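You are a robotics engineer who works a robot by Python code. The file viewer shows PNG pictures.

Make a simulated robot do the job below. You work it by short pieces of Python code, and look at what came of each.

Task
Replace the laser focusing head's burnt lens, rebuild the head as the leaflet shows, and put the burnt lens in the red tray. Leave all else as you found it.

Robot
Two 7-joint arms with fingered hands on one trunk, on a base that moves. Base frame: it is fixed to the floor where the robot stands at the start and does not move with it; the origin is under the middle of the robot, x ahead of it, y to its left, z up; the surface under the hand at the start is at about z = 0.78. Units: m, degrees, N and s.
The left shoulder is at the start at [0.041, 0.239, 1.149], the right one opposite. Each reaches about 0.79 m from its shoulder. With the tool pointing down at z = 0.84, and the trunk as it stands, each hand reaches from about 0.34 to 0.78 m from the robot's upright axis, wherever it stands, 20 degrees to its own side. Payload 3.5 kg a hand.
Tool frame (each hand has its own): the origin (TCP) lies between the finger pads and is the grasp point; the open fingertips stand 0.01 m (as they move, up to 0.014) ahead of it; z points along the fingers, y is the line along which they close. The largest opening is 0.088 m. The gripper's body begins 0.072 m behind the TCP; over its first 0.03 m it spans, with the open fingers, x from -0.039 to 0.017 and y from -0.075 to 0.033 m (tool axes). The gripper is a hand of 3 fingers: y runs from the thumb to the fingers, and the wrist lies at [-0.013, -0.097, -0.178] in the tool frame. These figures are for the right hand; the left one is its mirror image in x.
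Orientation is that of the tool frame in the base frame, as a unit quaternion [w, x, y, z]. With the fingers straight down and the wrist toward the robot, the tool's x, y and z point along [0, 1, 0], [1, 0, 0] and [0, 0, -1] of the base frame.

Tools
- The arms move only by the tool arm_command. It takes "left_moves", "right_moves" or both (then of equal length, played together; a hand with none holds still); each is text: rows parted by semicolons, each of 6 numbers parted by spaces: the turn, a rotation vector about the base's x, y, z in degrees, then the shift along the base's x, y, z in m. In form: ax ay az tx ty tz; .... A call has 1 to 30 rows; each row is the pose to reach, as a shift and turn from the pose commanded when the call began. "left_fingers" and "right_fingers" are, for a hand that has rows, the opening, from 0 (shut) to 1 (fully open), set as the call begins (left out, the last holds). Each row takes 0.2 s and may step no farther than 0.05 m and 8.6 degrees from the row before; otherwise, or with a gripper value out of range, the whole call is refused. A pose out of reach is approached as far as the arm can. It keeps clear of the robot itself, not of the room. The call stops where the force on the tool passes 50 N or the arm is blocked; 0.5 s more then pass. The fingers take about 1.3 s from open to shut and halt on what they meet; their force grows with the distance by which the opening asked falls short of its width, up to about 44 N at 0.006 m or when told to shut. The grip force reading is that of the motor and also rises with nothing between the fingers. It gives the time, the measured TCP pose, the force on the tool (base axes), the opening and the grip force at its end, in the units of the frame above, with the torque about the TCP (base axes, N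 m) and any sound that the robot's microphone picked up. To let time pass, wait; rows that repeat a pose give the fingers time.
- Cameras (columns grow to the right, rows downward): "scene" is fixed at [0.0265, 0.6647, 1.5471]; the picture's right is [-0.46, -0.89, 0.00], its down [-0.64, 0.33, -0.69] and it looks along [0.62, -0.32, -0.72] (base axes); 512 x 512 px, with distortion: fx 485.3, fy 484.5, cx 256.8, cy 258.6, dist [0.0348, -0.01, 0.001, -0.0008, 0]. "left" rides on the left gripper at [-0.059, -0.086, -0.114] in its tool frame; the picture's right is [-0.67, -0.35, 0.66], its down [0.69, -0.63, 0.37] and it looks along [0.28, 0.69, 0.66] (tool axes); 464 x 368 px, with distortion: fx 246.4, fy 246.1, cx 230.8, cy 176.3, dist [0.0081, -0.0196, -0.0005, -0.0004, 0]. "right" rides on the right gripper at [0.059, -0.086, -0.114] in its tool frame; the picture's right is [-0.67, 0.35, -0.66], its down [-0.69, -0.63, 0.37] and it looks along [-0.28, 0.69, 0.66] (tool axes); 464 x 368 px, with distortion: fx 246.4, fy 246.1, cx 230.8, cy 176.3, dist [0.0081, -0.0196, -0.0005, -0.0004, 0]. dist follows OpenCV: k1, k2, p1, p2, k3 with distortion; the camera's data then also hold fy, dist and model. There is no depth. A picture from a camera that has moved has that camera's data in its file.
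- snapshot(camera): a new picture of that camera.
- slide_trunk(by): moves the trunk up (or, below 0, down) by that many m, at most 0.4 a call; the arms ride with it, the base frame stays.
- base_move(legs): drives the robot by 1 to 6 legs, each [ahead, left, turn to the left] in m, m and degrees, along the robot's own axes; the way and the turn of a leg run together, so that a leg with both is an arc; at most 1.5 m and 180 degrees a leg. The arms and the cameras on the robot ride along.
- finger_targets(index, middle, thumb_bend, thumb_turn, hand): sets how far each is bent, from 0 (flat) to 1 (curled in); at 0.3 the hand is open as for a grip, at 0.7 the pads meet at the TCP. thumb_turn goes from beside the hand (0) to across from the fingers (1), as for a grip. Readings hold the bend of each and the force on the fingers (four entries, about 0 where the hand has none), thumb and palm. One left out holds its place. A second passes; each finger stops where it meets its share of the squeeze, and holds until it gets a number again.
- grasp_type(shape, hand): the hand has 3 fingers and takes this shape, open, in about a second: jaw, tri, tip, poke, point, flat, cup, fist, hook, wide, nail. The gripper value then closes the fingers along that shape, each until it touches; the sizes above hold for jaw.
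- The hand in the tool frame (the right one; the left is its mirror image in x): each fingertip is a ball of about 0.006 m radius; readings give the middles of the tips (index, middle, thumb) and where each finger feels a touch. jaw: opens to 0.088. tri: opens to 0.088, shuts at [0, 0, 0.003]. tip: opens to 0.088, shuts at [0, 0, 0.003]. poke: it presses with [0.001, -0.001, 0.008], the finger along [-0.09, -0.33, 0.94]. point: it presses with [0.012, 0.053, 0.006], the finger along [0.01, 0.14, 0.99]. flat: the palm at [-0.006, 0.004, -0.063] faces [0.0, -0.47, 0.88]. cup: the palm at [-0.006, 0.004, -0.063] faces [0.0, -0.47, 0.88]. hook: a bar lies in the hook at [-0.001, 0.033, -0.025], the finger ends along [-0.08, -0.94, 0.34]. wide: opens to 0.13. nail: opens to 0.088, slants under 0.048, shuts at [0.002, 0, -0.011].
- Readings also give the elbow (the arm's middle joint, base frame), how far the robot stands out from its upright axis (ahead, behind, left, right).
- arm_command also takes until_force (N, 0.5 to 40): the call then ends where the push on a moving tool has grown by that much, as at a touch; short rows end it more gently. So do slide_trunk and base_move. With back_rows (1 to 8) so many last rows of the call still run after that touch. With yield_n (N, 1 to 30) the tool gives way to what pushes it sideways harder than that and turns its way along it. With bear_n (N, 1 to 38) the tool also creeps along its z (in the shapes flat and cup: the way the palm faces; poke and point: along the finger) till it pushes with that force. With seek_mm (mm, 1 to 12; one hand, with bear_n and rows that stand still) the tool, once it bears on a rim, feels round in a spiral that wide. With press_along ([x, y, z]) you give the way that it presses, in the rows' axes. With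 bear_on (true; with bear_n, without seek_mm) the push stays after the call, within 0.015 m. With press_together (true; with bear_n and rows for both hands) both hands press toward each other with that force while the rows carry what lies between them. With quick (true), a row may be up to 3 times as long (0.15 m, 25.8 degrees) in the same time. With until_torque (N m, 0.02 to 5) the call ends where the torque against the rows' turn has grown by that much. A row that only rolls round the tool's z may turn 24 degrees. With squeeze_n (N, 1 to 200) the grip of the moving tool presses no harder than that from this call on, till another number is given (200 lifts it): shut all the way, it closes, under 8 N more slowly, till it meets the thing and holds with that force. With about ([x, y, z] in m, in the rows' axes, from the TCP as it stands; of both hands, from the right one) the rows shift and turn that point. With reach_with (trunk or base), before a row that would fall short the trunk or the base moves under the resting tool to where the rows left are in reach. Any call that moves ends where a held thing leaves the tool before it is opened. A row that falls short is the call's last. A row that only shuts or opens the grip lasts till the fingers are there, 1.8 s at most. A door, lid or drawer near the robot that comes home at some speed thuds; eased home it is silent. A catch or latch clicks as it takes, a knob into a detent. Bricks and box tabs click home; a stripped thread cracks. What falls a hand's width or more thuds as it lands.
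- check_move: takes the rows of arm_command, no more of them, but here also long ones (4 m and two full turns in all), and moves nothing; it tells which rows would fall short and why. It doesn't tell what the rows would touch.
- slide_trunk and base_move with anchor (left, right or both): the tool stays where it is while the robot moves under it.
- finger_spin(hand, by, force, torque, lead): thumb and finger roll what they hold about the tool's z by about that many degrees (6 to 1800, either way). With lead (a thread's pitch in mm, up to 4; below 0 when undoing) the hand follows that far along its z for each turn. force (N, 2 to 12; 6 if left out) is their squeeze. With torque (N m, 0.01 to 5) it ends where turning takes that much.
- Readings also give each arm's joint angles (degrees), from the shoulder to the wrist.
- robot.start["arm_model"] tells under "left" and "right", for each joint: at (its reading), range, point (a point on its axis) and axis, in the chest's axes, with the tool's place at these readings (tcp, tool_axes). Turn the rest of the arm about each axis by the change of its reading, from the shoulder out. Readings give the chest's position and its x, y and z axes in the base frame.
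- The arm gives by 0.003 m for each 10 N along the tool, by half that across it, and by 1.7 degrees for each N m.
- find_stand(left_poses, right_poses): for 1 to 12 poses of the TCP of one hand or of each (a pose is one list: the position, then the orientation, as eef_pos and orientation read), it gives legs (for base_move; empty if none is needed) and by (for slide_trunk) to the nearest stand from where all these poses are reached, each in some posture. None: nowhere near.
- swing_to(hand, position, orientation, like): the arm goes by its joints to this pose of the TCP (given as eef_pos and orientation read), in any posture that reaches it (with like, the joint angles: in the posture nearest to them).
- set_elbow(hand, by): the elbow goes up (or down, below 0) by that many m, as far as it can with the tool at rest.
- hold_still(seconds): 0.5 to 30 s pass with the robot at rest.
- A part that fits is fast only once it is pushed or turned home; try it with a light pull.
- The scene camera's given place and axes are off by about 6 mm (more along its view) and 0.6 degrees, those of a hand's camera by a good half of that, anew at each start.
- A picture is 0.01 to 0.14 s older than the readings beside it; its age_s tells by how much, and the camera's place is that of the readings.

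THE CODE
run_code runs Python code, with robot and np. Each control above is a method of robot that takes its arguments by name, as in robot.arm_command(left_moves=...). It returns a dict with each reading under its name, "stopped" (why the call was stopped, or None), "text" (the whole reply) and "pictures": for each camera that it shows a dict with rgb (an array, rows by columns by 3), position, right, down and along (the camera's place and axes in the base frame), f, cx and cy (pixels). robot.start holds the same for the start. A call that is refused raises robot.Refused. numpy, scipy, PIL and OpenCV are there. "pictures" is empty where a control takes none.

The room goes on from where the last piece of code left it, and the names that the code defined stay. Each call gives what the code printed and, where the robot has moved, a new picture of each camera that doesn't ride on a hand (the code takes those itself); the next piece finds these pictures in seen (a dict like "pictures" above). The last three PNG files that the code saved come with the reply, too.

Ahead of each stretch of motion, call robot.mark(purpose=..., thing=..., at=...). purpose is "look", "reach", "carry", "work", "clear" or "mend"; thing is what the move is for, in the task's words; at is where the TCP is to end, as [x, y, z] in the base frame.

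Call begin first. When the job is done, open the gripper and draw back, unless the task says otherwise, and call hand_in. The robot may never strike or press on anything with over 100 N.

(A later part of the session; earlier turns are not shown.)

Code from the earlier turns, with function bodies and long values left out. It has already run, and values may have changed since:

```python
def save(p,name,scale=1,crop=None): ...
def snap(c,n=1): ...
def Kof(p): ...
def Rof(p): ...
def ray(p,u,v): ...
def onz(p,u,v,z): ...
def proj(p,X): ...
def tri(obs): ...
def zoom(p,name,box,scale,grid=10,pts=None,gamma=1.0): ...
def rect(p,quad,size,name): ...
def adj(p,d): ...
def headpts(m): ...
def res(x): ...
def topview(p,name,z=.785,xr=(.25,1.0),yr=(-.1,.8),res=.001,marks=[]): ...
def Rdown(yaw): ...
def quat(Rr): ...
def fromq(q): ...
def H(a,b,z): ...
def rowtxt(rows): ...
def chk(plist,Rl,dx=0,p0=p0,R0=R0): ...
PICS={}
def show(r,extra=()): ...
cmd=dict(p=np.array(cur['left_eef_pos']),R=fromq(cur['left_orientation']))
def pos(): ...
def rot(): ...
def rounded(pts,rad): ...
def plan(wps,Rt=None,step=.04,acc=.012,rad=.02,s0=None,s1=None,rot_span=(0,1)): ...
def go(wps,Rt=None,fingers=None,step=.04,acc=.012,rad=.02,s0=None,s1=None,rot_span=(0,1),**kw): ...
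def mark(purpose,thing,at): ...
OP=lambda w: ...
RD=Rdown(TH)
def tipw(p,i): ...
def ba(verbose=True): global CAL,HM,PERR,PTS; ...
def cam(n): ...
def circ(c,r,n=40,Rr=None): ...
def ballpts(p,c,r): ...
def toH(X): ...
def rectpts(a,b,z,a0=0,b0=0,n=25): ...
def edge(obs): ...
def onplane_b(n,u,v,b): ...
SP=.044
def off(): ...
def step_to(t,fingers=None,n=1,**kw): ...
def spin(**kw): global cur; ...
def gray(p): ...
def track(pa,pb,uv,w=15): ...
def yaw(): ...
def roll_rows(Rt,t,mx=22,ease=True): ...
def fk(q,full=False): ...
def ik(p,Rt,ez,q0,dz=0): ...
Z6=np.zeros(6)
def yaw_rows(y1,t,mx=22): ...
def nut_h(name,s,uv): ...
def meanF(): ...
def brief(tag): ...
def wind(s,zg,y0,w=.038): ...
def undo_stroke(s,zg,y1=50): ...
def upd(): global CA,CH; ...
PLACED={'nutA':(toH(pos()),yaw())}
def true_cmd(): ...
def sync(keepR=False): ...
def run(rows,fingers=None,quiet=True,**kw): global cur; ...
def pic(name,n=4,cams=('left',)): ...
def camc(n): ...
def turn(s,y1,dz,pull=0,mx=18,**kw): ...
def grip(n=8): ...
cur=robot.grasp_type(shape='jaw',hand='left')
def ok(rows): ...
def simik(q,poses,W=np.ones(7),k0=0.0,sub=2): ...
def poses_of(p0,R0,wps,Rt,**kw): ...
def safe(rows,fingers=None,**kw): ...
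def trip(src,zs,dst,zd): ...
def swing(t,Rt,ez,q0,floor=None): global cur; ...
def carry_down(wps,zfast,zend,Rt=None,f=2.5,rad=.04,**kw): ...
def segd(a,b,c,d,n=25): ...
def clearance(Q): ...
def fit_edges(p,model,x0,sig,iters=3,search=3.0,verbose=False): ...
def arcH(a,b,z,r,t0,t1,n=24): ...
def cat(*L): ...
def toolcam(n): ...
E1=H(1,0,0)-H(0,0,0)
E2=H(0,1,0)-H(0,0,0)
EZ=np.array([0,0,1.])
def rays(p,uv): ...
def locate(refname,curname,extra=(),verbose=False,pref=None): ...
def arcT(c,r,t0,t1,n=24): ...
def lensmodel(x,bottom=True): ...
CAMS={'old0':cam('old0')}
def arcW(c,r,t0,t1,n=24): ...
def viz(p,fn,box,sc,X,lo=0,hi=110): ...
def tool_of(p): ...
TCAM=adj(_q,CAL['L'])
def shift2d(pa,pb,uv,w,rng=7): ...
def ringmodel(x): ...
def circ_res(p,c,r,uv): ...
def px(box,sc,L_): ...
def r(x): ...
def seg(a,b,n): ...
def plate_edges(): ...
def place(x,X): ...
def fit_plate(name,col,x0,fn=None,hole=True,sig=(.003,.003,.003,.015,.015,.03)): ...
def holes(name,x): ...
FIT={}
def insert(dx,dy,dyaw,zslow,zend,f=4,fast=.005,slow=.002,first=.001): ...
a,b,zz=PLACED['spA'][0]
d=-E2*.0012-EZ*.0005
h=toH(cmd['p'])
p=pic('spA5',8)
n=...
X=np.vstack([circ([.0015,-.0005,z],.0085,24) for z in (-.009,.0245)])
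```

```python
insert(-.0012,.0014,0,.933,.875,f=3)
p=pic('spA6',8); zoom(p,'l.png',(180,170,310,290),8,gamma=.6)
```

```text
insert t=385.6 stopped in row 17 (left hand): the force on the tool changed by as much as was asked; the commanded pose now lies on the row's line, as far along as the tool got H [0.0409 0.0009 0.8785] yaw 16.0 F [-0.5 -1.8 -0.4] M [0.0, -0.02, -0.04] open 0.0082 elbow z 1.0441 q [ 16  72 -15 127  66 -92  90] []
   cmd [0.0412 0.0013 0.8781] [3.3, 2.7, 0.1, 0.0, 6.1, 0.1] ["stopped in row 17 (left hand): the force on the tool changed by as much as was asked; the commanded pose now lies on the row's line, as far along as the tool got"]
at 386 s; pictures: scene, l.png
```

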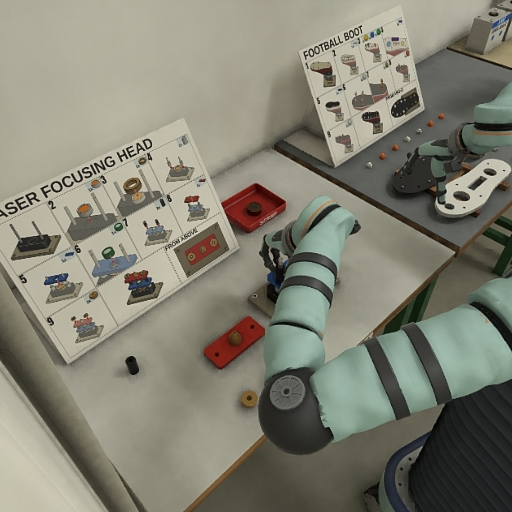

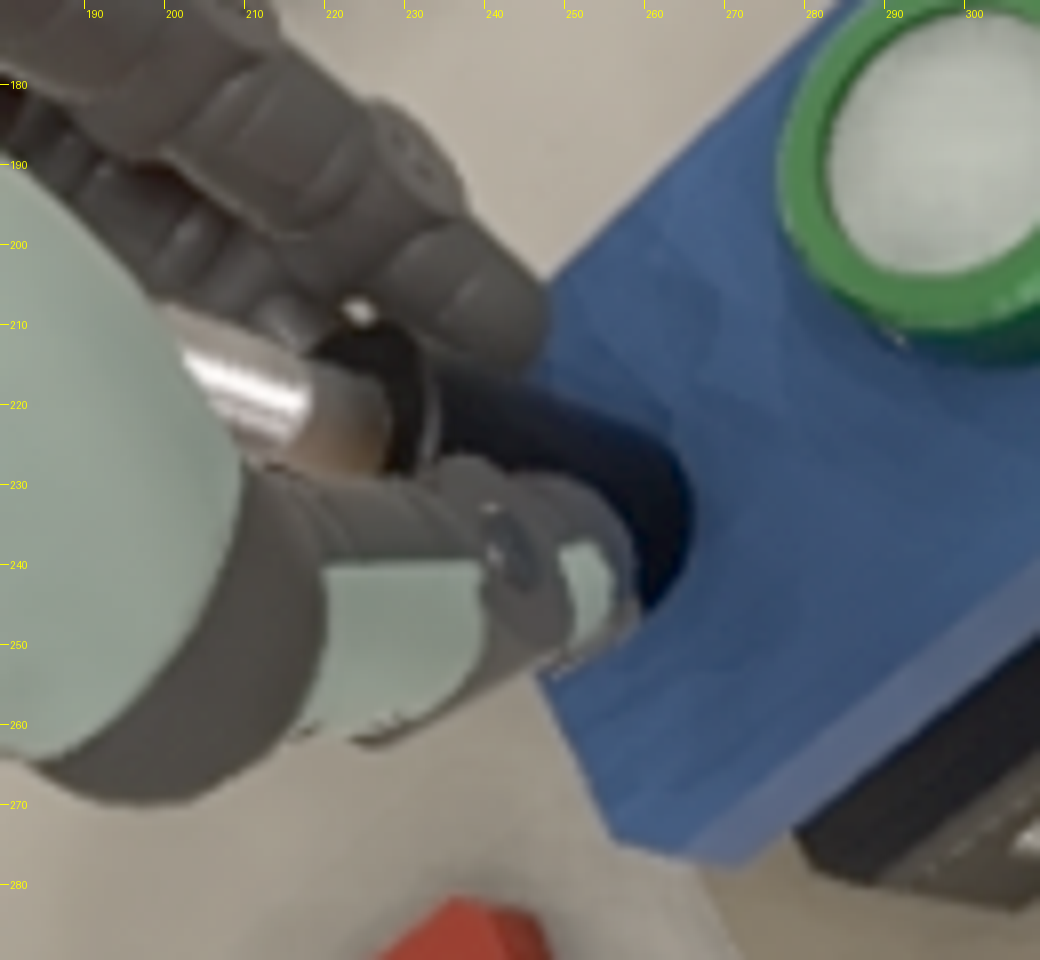

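```python
mark('clear','left black sleeve',H(SP,0,.945))
run([Z6],fingers=OP(.036))
a,b,zz=PLACED['spB'][0]; h=toH(cmd['p']); b-=.0012
mark('reach','right black sleeve',H(a,b,.805))
safe(plan([H(h[0],h[1],.955),H(.25,.06,.945),H(a,b,.88),H(a,b,.805)],RD,rad=[.025,.06,.04],s0=.008,s1=.003,acc=.01)); brief('at sleeve')
p=pic('spB3',6)
zoom(p,'s.png',(200,190,300,265),10,gamma=.6,pts=proj(TCAM,X))
```

```text
at sleeve t=391.0 None H [0.3352 0.0745 0.8048] yaw 16.0 F [-0.3 -0.6  0.5] M [0.0, 0.0, 0.03] open 0.0346 elbow z 1.0013 q [  5  63  14  71  82 -62   9] []
at 391 s; pictures: scene, s.png
```

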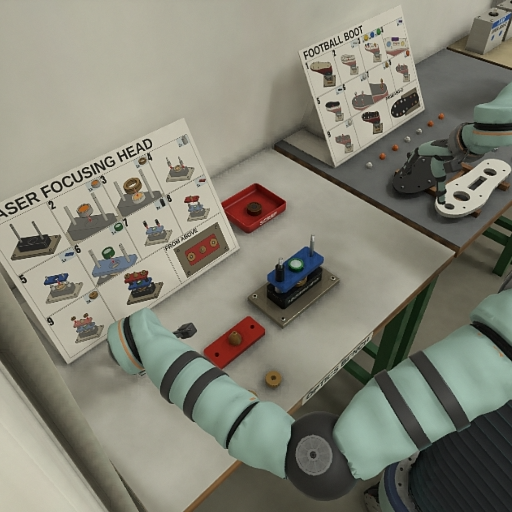

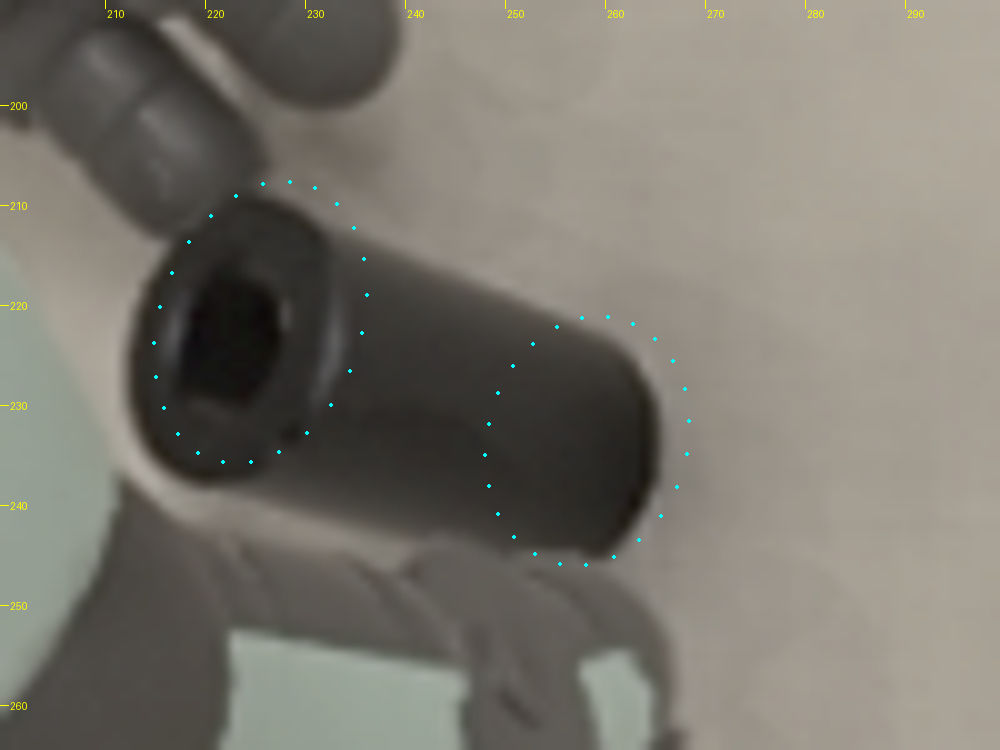

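```python
run([np.r_[0,0,0,E1*.0014+EZ*.0004]],fingers=OP(.028))
grip(6); brief('grip'); print(cur['left_fingertips'],cur['left_finger forces'])
mark('carry','right black sleeve',H(-SP-.0015,0,.88))
h=toH(cmd['p']); tb=(-SP-.0022,.001)
safe(plan([H(h[0],h[1],.88),H(.18,.045,.962),H(*tb,.965),H(*tb,.942)],RD,rad=[.04,.05,.018],s0=.008,s1=.003,acc=.01)); brief('hover')
p=pic('spB5',8)
for n in ('spB0','spB1','spB5'):
    _,CAMS[n]=locate('blue0',n,pref=CAMS['blue0']); print('   ',toH(tool_of(CAMS[n])[0]),toH(PICS[n]['cmdp']),(tool_of(CAMS[n])[1]*RD.inv()).as_rotvec(degrees=True).round(2))
def axis(n,s): return proj(CAMS[n],[H(s*SP,.0006,z) for z in np.arange(.86,.925,.004)])
zoom(PICS['spB1'],'s.png',(200,190,300,265),10,gamma=.6,pts=np.vstack([proj(TCAM,X),axis('spB1',-1)])); zoom(p,'l.png',(200,190,300,265),10,gamma=.6,pts=np.vstack([proj(TCAM,X),axis('spB5',-1)]))
```

```text
grip t=393.0 None H [0.3368 0.0743 0.806 ] yaw 16.0 F [-0.06 -0.03  0.13] M [0.02, 0.01, 0.01] open 0.0093 elbow z 1.0013 q [  5  63  14  70  83 -62   9] []
[[-0.0052, 0.01, 0.0038], [0.0092, 0.0118, 0.003], [0.0001, -0.012, 0.0021]] [4.2, 2.1, 0.0, 0.0, 5.6, 0.0]
hover t=396.7 None H [-0.0467 -0.0005  0.9418] yaw 16.0 F [-0.6  0.4 -0.7] M [-0.03, 0.01, 0.01] open 0.0098 elbow z 1.0633 q [  44   68  -31  130   82 -115  111] []
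locate spB0 vs blue0 n 10 tcp [-0.0461  0.0009  0.8806] read [-0.0453 -0.0005  0.8808] rot [0.2  0.27 0.01] sd mm [0.25 0.31 0.42]
    [-0.0465  0.0005  0.88  ] [-0.0455 -0.      0.879 ] [0.25 0.28 0.07]
locate spB1 vs blue0 n 11 tcp [-0.0448 -0.0004  0.948 ] read [-0.0453  0.      0.9488] rot [-0.07 -0.11  0.08] sd mm [0.43 0.41 0.56]
    [-0.0453  0.0003  0.9484] [-0.0455 -0.      0.948 ] [ 0.05 -0.04 -0.03]
locate spB5 vs blue0 n 11 tcp [-0.0455  0.0003  0.9431] read [-0.0467 -0.0005  0.9418] rot [-0.03 -0.19  0.04] sd mm [0.47 0.4  0.61]
    [-0.0458  0.0001  0.9424] [-0.0462  0.001   0.942 ] [-0.16 -0.01  0.01]
at 397 s; pictures: scene, s.png, l.png
```

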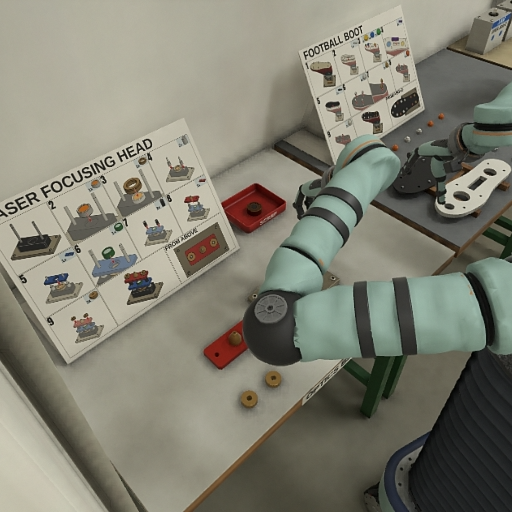

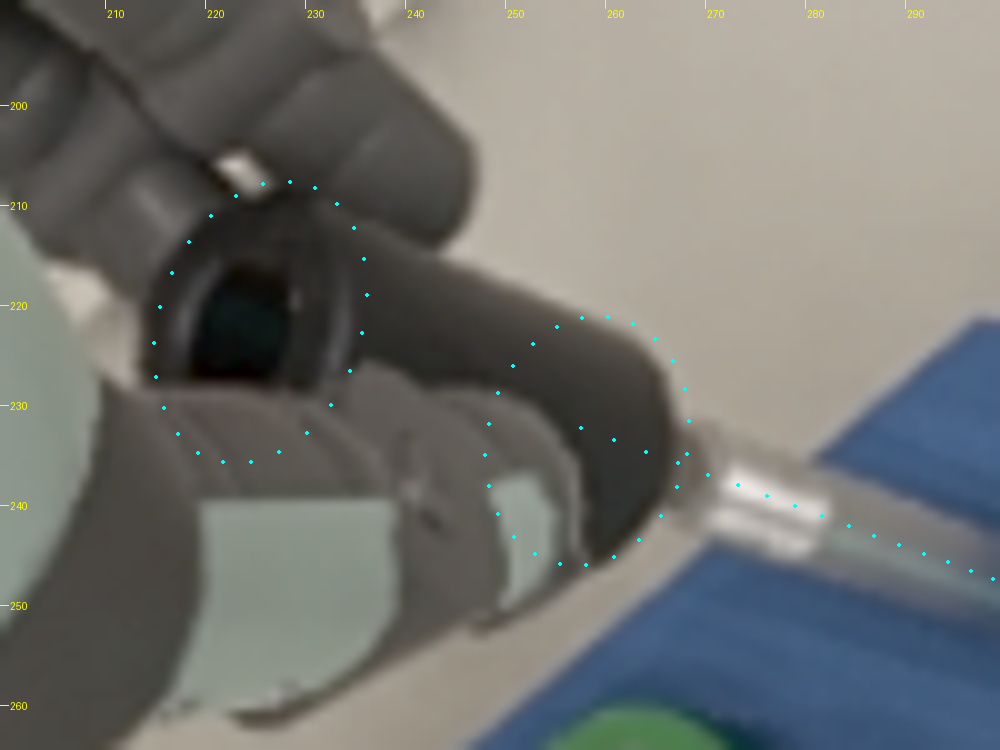

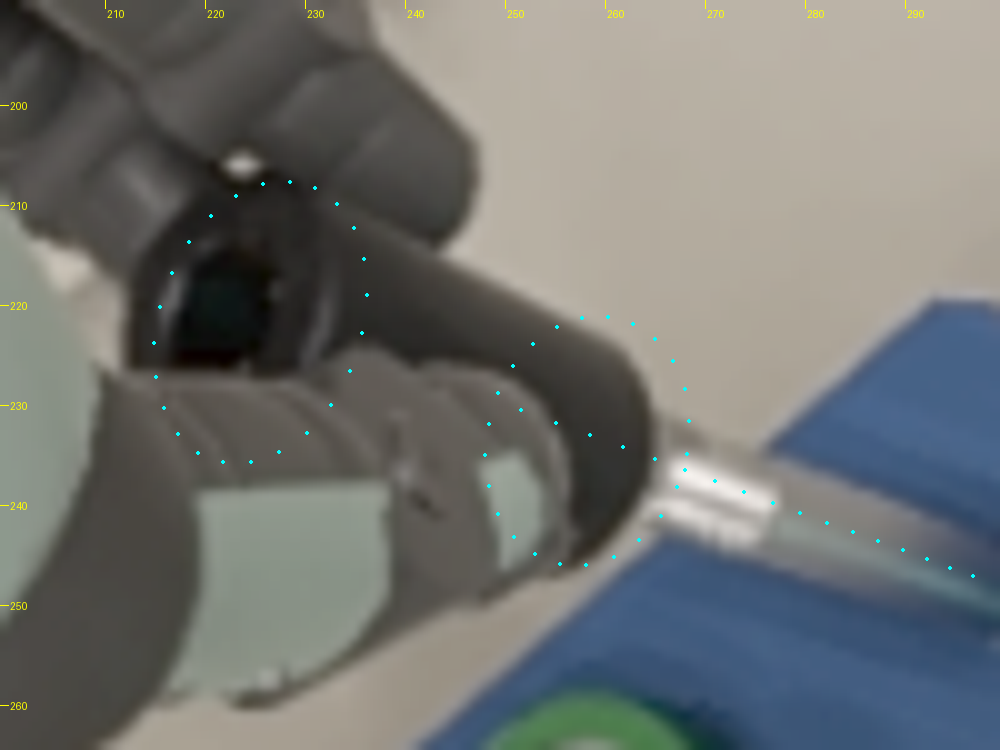

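```python
insert(-.0014,.0007,0,.932,.874,f=3)
p=pic('spB6',8); zoom(p,'l.png',(180,170,310,290),8,gamma=.6)
```

```text
insert t=398.4 stopped in row 6 (left hand): the force on the tool changed by as much as was asked; the commanded pose now lies on the row's line, as far along as the tool got H [-0.0462  0.0022  0.9354] yaw 16.0 F [ 0.4 -0.3  0.9] M [0.02, -0.05, -0.03] open 0.0097 elbow z 1.0598 q [  44   67  -31  129   81 -114  111] []
   cmd [-0.0474  0.0018  0.9356] [3.9, 3.0, 0.0, 0.1, 5.7, 0.0] ["stopped in row 6 (left hand): the force on the tool changed by as much as was asked; the commanded pose now lies on the row's line, as far along as the tool got"]
at 398 s; pictures: scene, l.png
```

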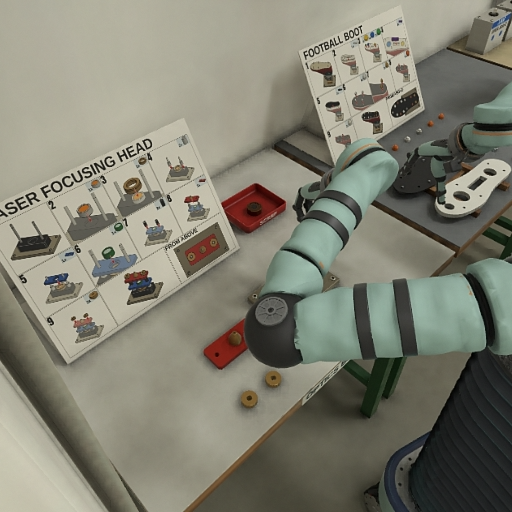

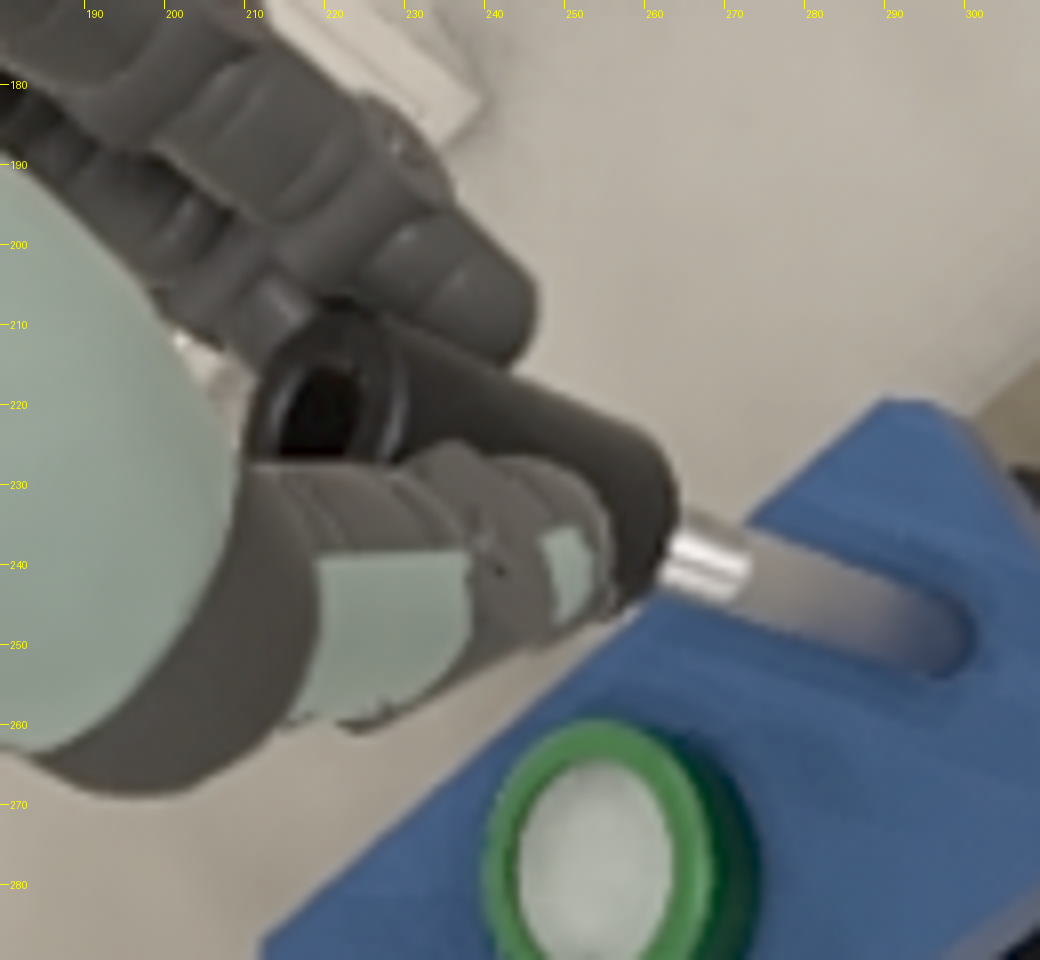

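```python
n='spB6'; _,CAMS[n]=locate('spB5',n,pref=CAMS['spB5']); print(toH(tool_of(CAMS[n])[0]))
def cyl_res(p,c0,c1,r,uv):
    # distance of picked points to the two silhouette lines of a cylinder
    ax=(c1-c0)/np.linalg.norm(c1-c0); out=[]
    for w in uv:
        o,d=ray(p,*w); nn=np.cross(ax,d); nn/=np.linalg.norm(nn); out.append((abs((c0-o)@nn)-r)*1600)
    return np.array(out)
for m,fn in (('spB6','l.png'),('spB1','s.png')):
    X2=np.vstack([circ(H(-SP,.0002,z),r,24) for z,r in ((.912,.0033),(.896,.004),(.854,.004))])
    zoom(PICS[m],fn,(205,195,305,265),10,gamma=.6,pts=proj(CAMS[m],X2))
zoom(PICS['spB6'],'r.png',(205,195,275,255),14,gamma=.45)
```

```text
locate spB6 vs spB5 n 14 tcp [-0.0442  0.0019  0.9337] read [-0.0462  0.0022  0.9354] rot [-0.26 -0.06  0.19] sd mm [0.24 0.5  0.34]
[-0.0459  0.0023  0.9358]
at 398 s; pictures: l.png, s.png, r.png
```

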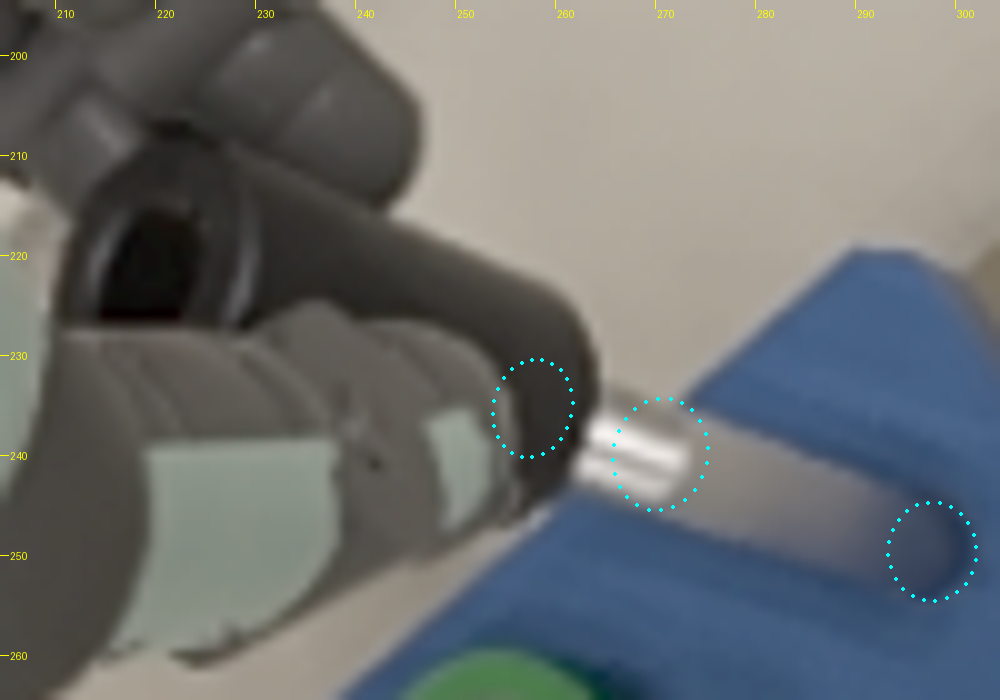

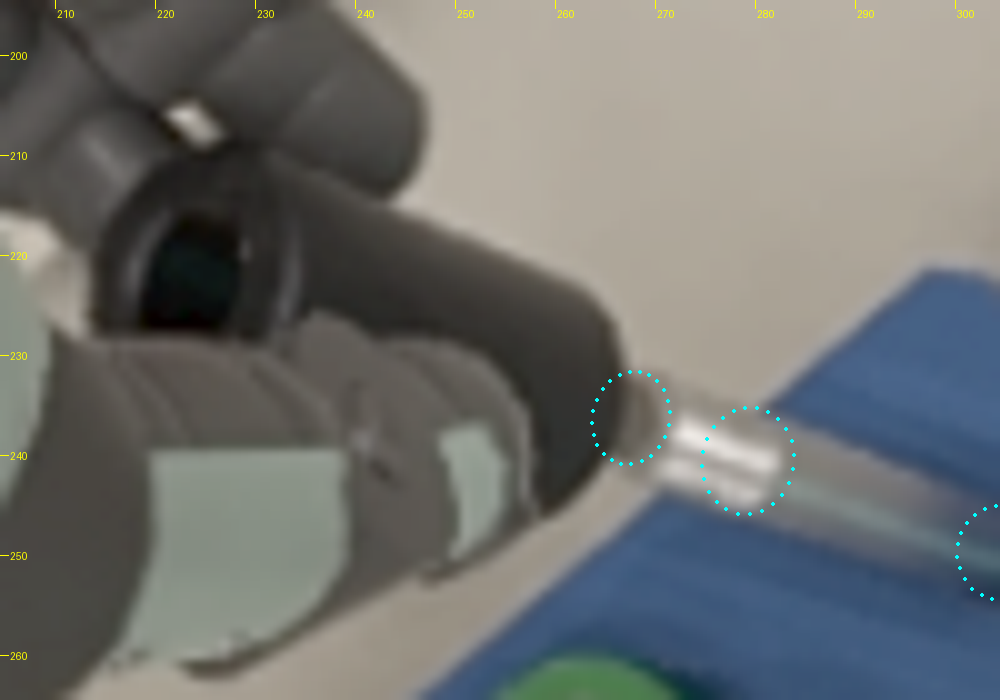

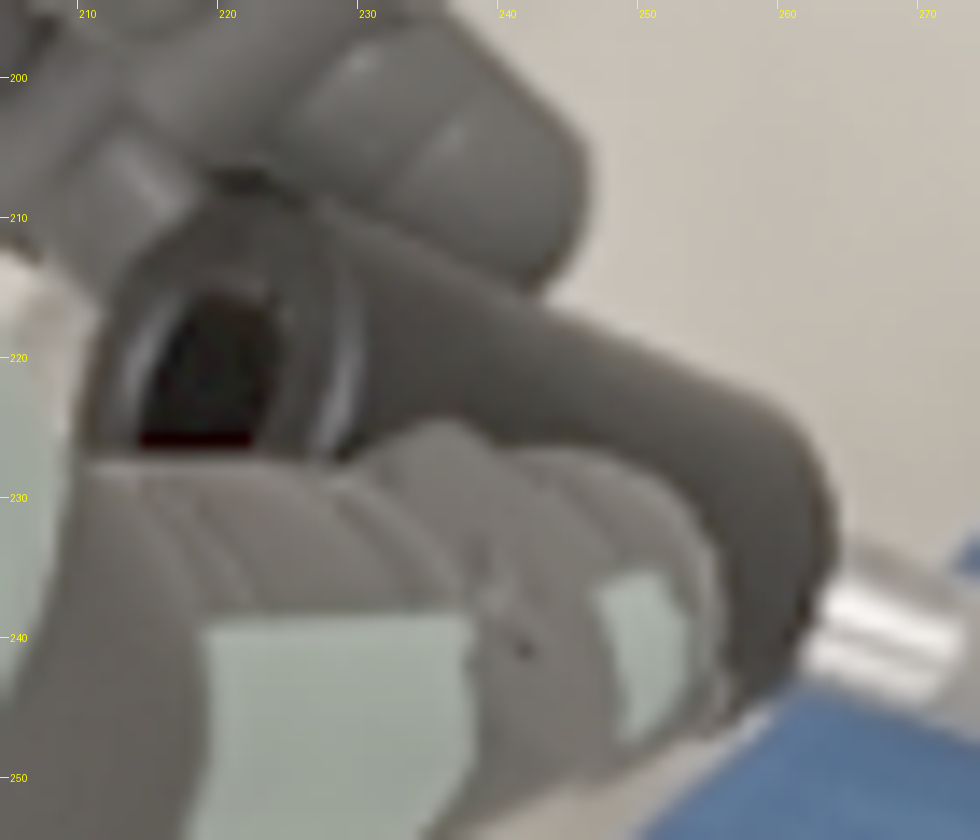

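```python
mark('mend','right black sleeve',H(-SP-.003,0,.878))
insert(-.0010,-.0016,0,.929,.873,f=3,first=-.0015)
p=pic('spB7',8); zoom(p,'l.png',(180,170,310,290),8,gamma=.6)
```

```text
insert t=402.5 stopped in row 17 (left hand): the force on the tool changed by as much as was asked; the commanded pose now lies on the row's line, as far along as the tool got H [-0.05    0.0012  0.8775] yaw 16.0 F [-0.5  0.1 -0.3] M [0.0, 0.0, 0.03] open 0.0102 elbow z 1.0237 q [  37   63  -35  126   67 -107  107] []
   cmd [-0.0484  0.0001  0.8781] [2.2, 3.5, 0.0, 0.1, 5.3, 0.0] ["stopped in row 17 (left hand): the force on the tool changed by as much as was asked; the commanded pose now lies on the row's line, as far along as the tool got"]
at 402 s; pictures: scene, l.png
```

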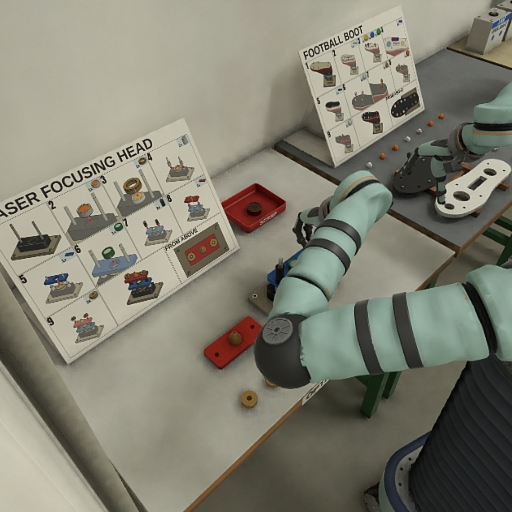

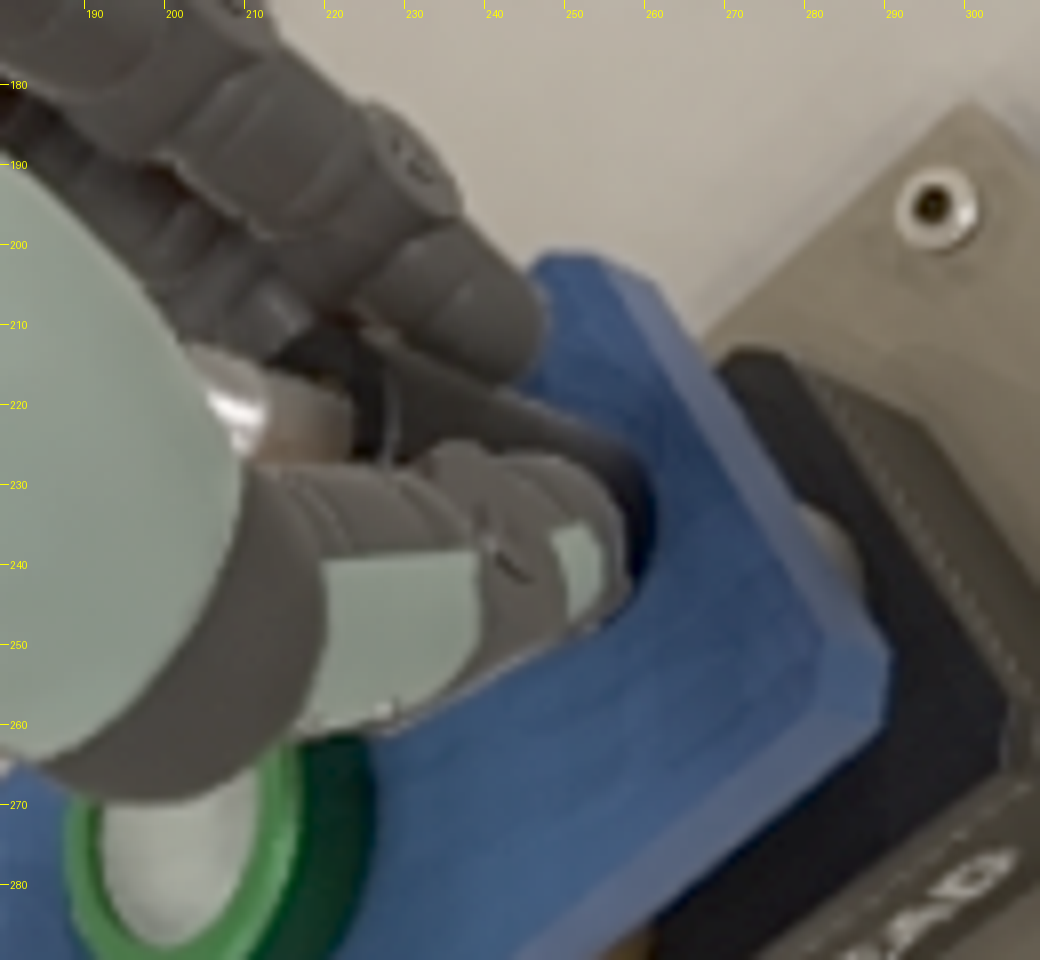

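```python
from scipy.ndimage import center_of_mass
def darkc(p,uv,w=5):
    g=p['rgb'].astype(float).sum(2); u,v=int(round(uv[0])),int(round(uv[1])); s=g[v-w:v+w+1,u-w:u+w+1]; m=np.clip(np.percentile(s,60)-s,0,None); m=m*(m>.3*m.max()); c=center_of_mass(m); return np.array([u-w+c[1],v-w+c[0]])
hb=toH(onz(camc('t'),*darkc(PICS['t'],(352,245.5),7),.790)); ha=toH(onz(camc('t'),*darkc(PICS['t'],(289,291.5),7),.790)); print(ha,hb,(ha+hb)/2,np.degrees(np.arctan2(-(ha-hb)[1],(ha-hb)[0])))
rc=(ha+hb)/2
mark('clear','right black sleeve',H(-SP,0,.95))
run([Z6],fingers=OP(.036))
h=toH(cmd['p'])
mark('reach','red plate',H(rc[0],rc[1],.7905))
safe(plan([H(h[0],h[1],.955),H(.12,-.005,.95),H(rc[0]-.0005,rc[1]+.0005,.87),H(rc[0]-.0005,rc[1]+.0005,.7905)],RD,rad=[.025,.05,.04],s0=.008,s1=.003,acc=.01),fingers=OP(.068)); brief('at plate')
p=pic('red3',6,('left','scene'))
FIT['red3']=fit_plate('red3','red',[0,-.001,0,0,0,0],'s.png')
zoom(PICS['red3_scene'],'l.png',(240,215,350,335),9,gamma=.6)
```

```text
[ 0.2148 -0.0076  0.79  ] [ 0.1265 -0.008   0.79  ] [ 0.1707 -0.0078  0.79  ] -0.2592126681789223
at plate t=406.9 None H [ 0.171  -0.0075  0.7916] yaw 16.0 F [ 0.  -0.1 -0.5] M [0.01, -0.01, -0.01] open 0.0683 elbow z 1.0225 q [-10  67   2 113  56 -62  60] []
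red3 in tool mm [ 1.45 -1.16  1.74] rot [0.23 0.14 0.06] rms px 0.19
at 407 s; pictures: scene, s.png, l.png
```

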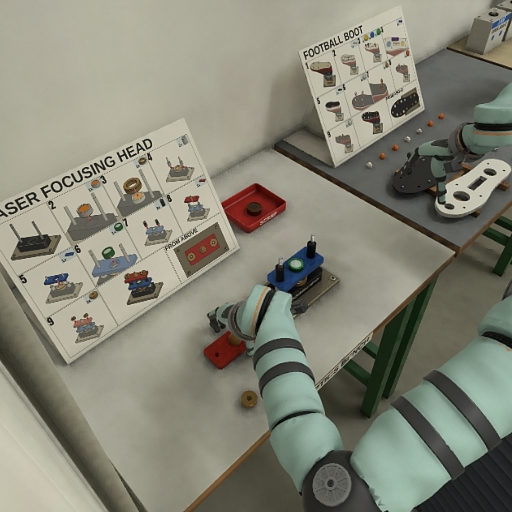

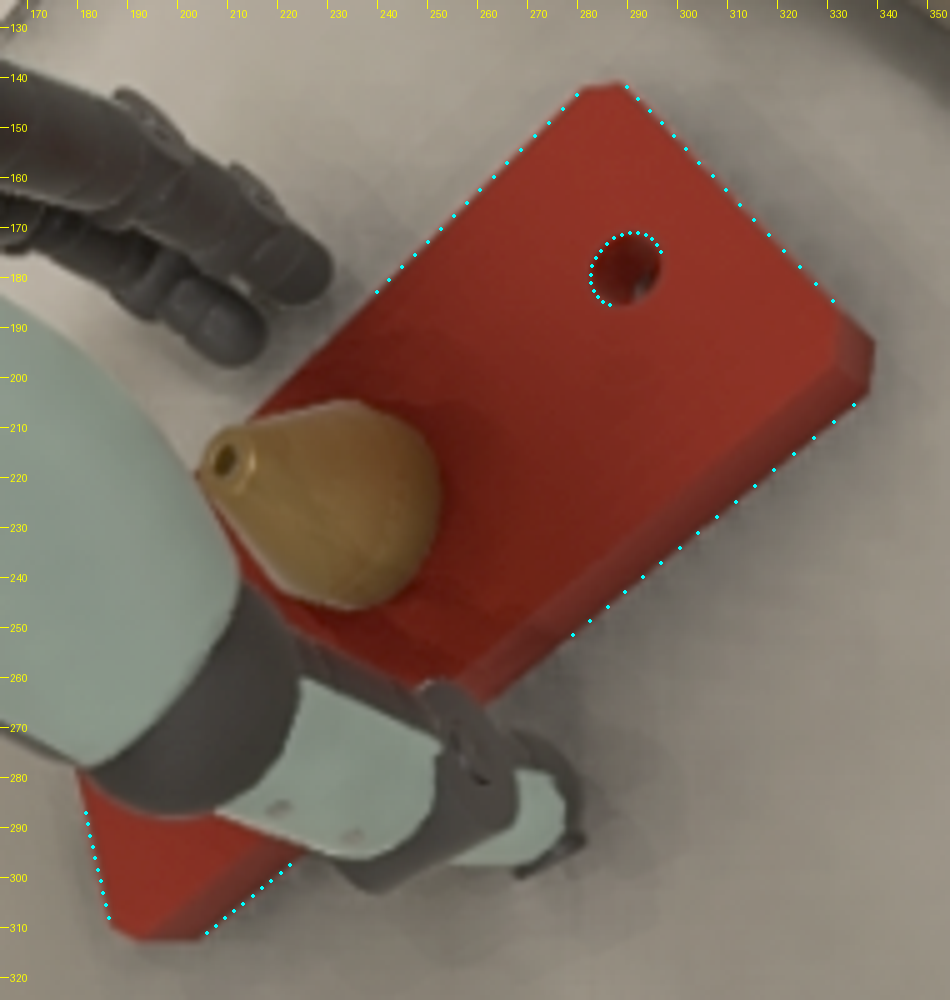

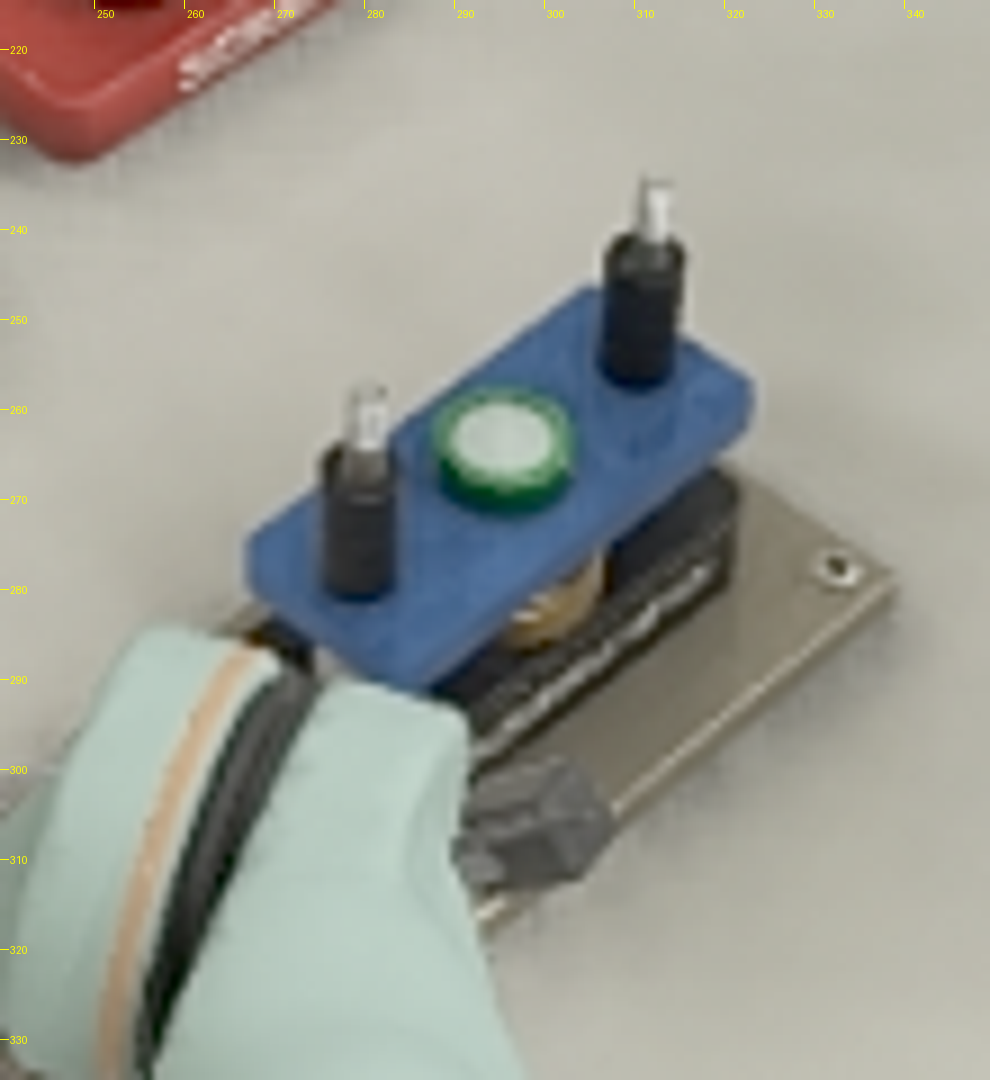

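```python
run([np.r_[0,0,0,-EZ*.001+E1*.0005]],fingers=OP(.060))
grip(12); brief('grip'); print(cur['left_finger forces'])
mark('carry','red plate',H(0,0,.899))
h=toH(cmd['p'])
safe(plan([H(h[0],h[1],.945),H(-.0007,.0006,.948),H(-.0007,.0006,.927)],RD,rad=[.04,.015],step=.03,s0=.006,s1=.003,acc=.008)); brief('hover')
p=pic('red4',8)
for n,fn in (('red0',None),('red1','s.png'),('red4','l.png')):
    _,CAMS[n]=locate('blue0',n,pref=CAMS['blue0'])
    FIT[n]=fit_plate(n,'red',[.001,-.001,.001,0,0,0],fn,hole=n!='red0')
    print('   tcp',toH(tool_of(CAMS[n])[0]),'cmd',toH(PICS[n]['cmdp']),'holes',holes(n,FIT[n]).round(4).tolist())
_,c2=locate('blue4','red4',pref=CAMS['blue4']); print(toH(tool_of(c2)[0]))
```

```text
grip t=409.1 None H [ 0.1707 -0.007   0.7905] yaw 16.0 F [-0.14 -0.05 -0.07] M [0.03, -0.06, 0.02] open 0.0437 elbow z 1.0218 q [-10  67   2 112  56 -62  60] []
[7.5, 4.1, 0.0, 0.1, 11.5, 0.0]
hover t=412.4 None H [-0.0004  0.0017  0.9279] yaw 16.0 F [ 0.4  0.4 -1.3] M [0.03, 0.02, -0.02] open 0.0432 elbow z 1.0851 q [  35   77  -27  130   77 -100  103] []
locate red0 vs blue0 n 10 tcp [ 0.0003 -0.0001  0.8991] read [-0.     -0.0001  0.9005] rot [ 0.05  0.07 -0.06] sd mm [0.18 0.25 0.28]
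red0 in tool mm [0.7  0.61 0.73] rot [-0.09 -0.02  0.04] rms px 0.17
   tcp [-0.0005  0.0008  0.8983] cmd [0.     0.     0.8985] holes [[0.0442, 0.0014, 0.8876], [-0.0438, 0.0013, 0.8874]]
locate red1 vs blue0 n 10 tcp [0.0007 0.0011 0.9249] read [0.0008 0.0001 0.9253] rot [-0.01  0.06 -0.02] sd mm [0.27 0.34 0.35]
red1 in tool mm [0.84 0.22 1.31] rot [-0.07  0.29 -0.56] rms px 0.17
   tcp [0.0006 0.0008 0.9246] cmd [0.    0.    0.925] holes [[0.0455, 0.0006, 0.9136], [-0.0425, 0.0014, 0.913]]
locate red4 vs blue0 n 10 tcp [-0.0002  0.0018  0.9275] read [-0.0004  0.0017  0.9279] rot [0.01 0.07 0.03] sd mm [0.28 0.33 0.36]
red4 in tool mm [ 1.24 -1.8   0.66] rot [ 0.21 -0.11  0.51] rms px 0.18
   tcp [-0.0013  0.002   0.9269] cmd [-0.0007  0.0006  0.927 ] holes [[0.0439, 0.0005, 0.9163], [-0.0441, -0.0003, 0.9163]]
locate red4 vs blue4 n 15 tcp [0.0002 0.0014 0.9274] read [-0.0004  0.0017  0.9279] rot [-0.08 -0.13  0.03] sd mm [0.19 0.28 0.27]
[-0.001   0.0016  0.9269]
at 412 s; pictures: scene, s.png, l.png
```

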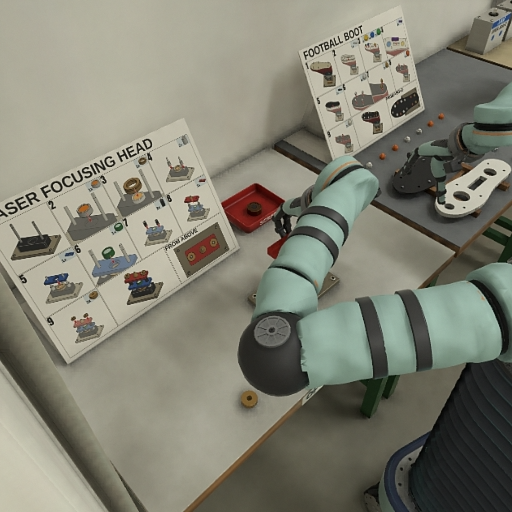

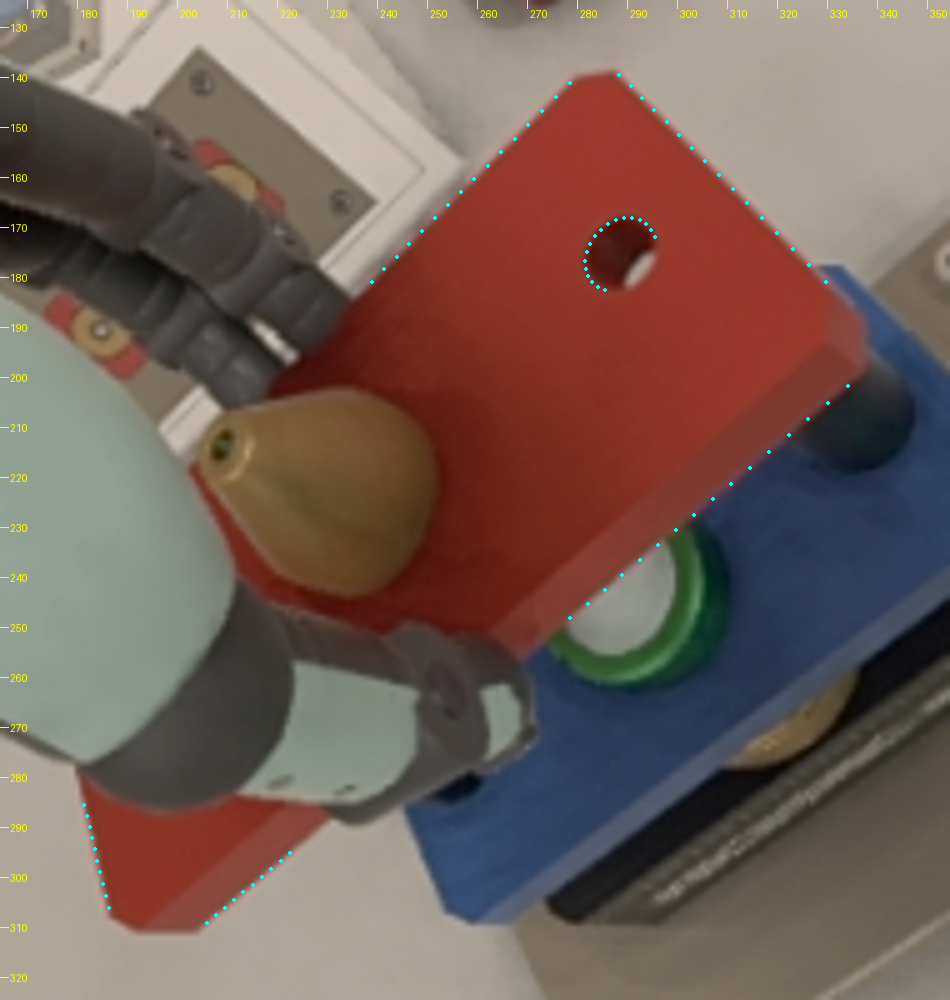

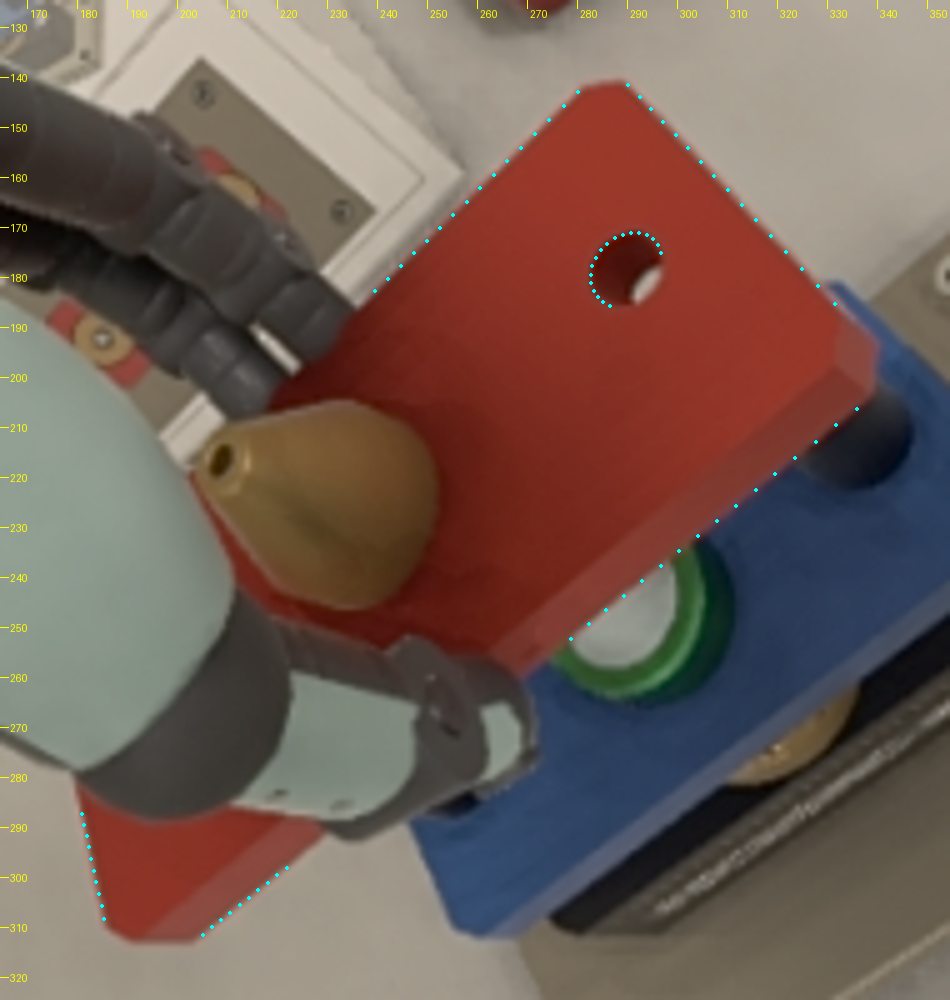

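```python
insert(0,.0008,.45,.903,.893,f=6,fast=.003)
p=pic('red5',8); n='red5'
_,CAMS[n]=locate('red0',n,pref=CAMS['red0']); FIT[n]=fit_plate(n,'red',FIT['red4'],'l.png',hole=False)
print('   tcp',toH(tool_of(CAMS[n])[0]),'holes',holes(n,FIT[n]).round(4).tolist())
```

```text
insert t=416.3 stopped in row 16 (left hand): the force on the tool changed by as much as was asked; the commanded pose now lies on the row's line, as far along as the tool got H [-0.0008  0.0019  0.898 ] yaw 16.5 F [ 0.9 -0.5  1.1] M [-0.01, -0.01, 0.01] open 0.0438 elbow z 1.0698 q [ 32  74 -29 128  71 -98 102] []
   cmd [-0.0008  0.0016  0.8969] [8.0, 4.4, 0.0, 0.0, 12.0, 0.1] ["stopped in row 16 (left hand): the force on the tool changed by as much as was asked; the commanded pose now lies on the row's line, as far along as the tool got"]
locate red5 vs red0 n 15 tcp [-0.0008  0.0021  0.8968] read [-0.0008  0.0019  0.898 ] rot [-0.05  0.19  0.03] sd mm [0.15 0.13 0.22]
red5 in tool mm [ 1.22 -1.87  0.37] rot [-0.3   0.3   0.61] rms px 0.17
   tcp [-0.0006  0.0029  0.8982] holes [[0.0447, 0.0011, 0.888], [-0.0433, 0.0009, 0.8877]]
at 416 s; pictures: scene, l.png
```

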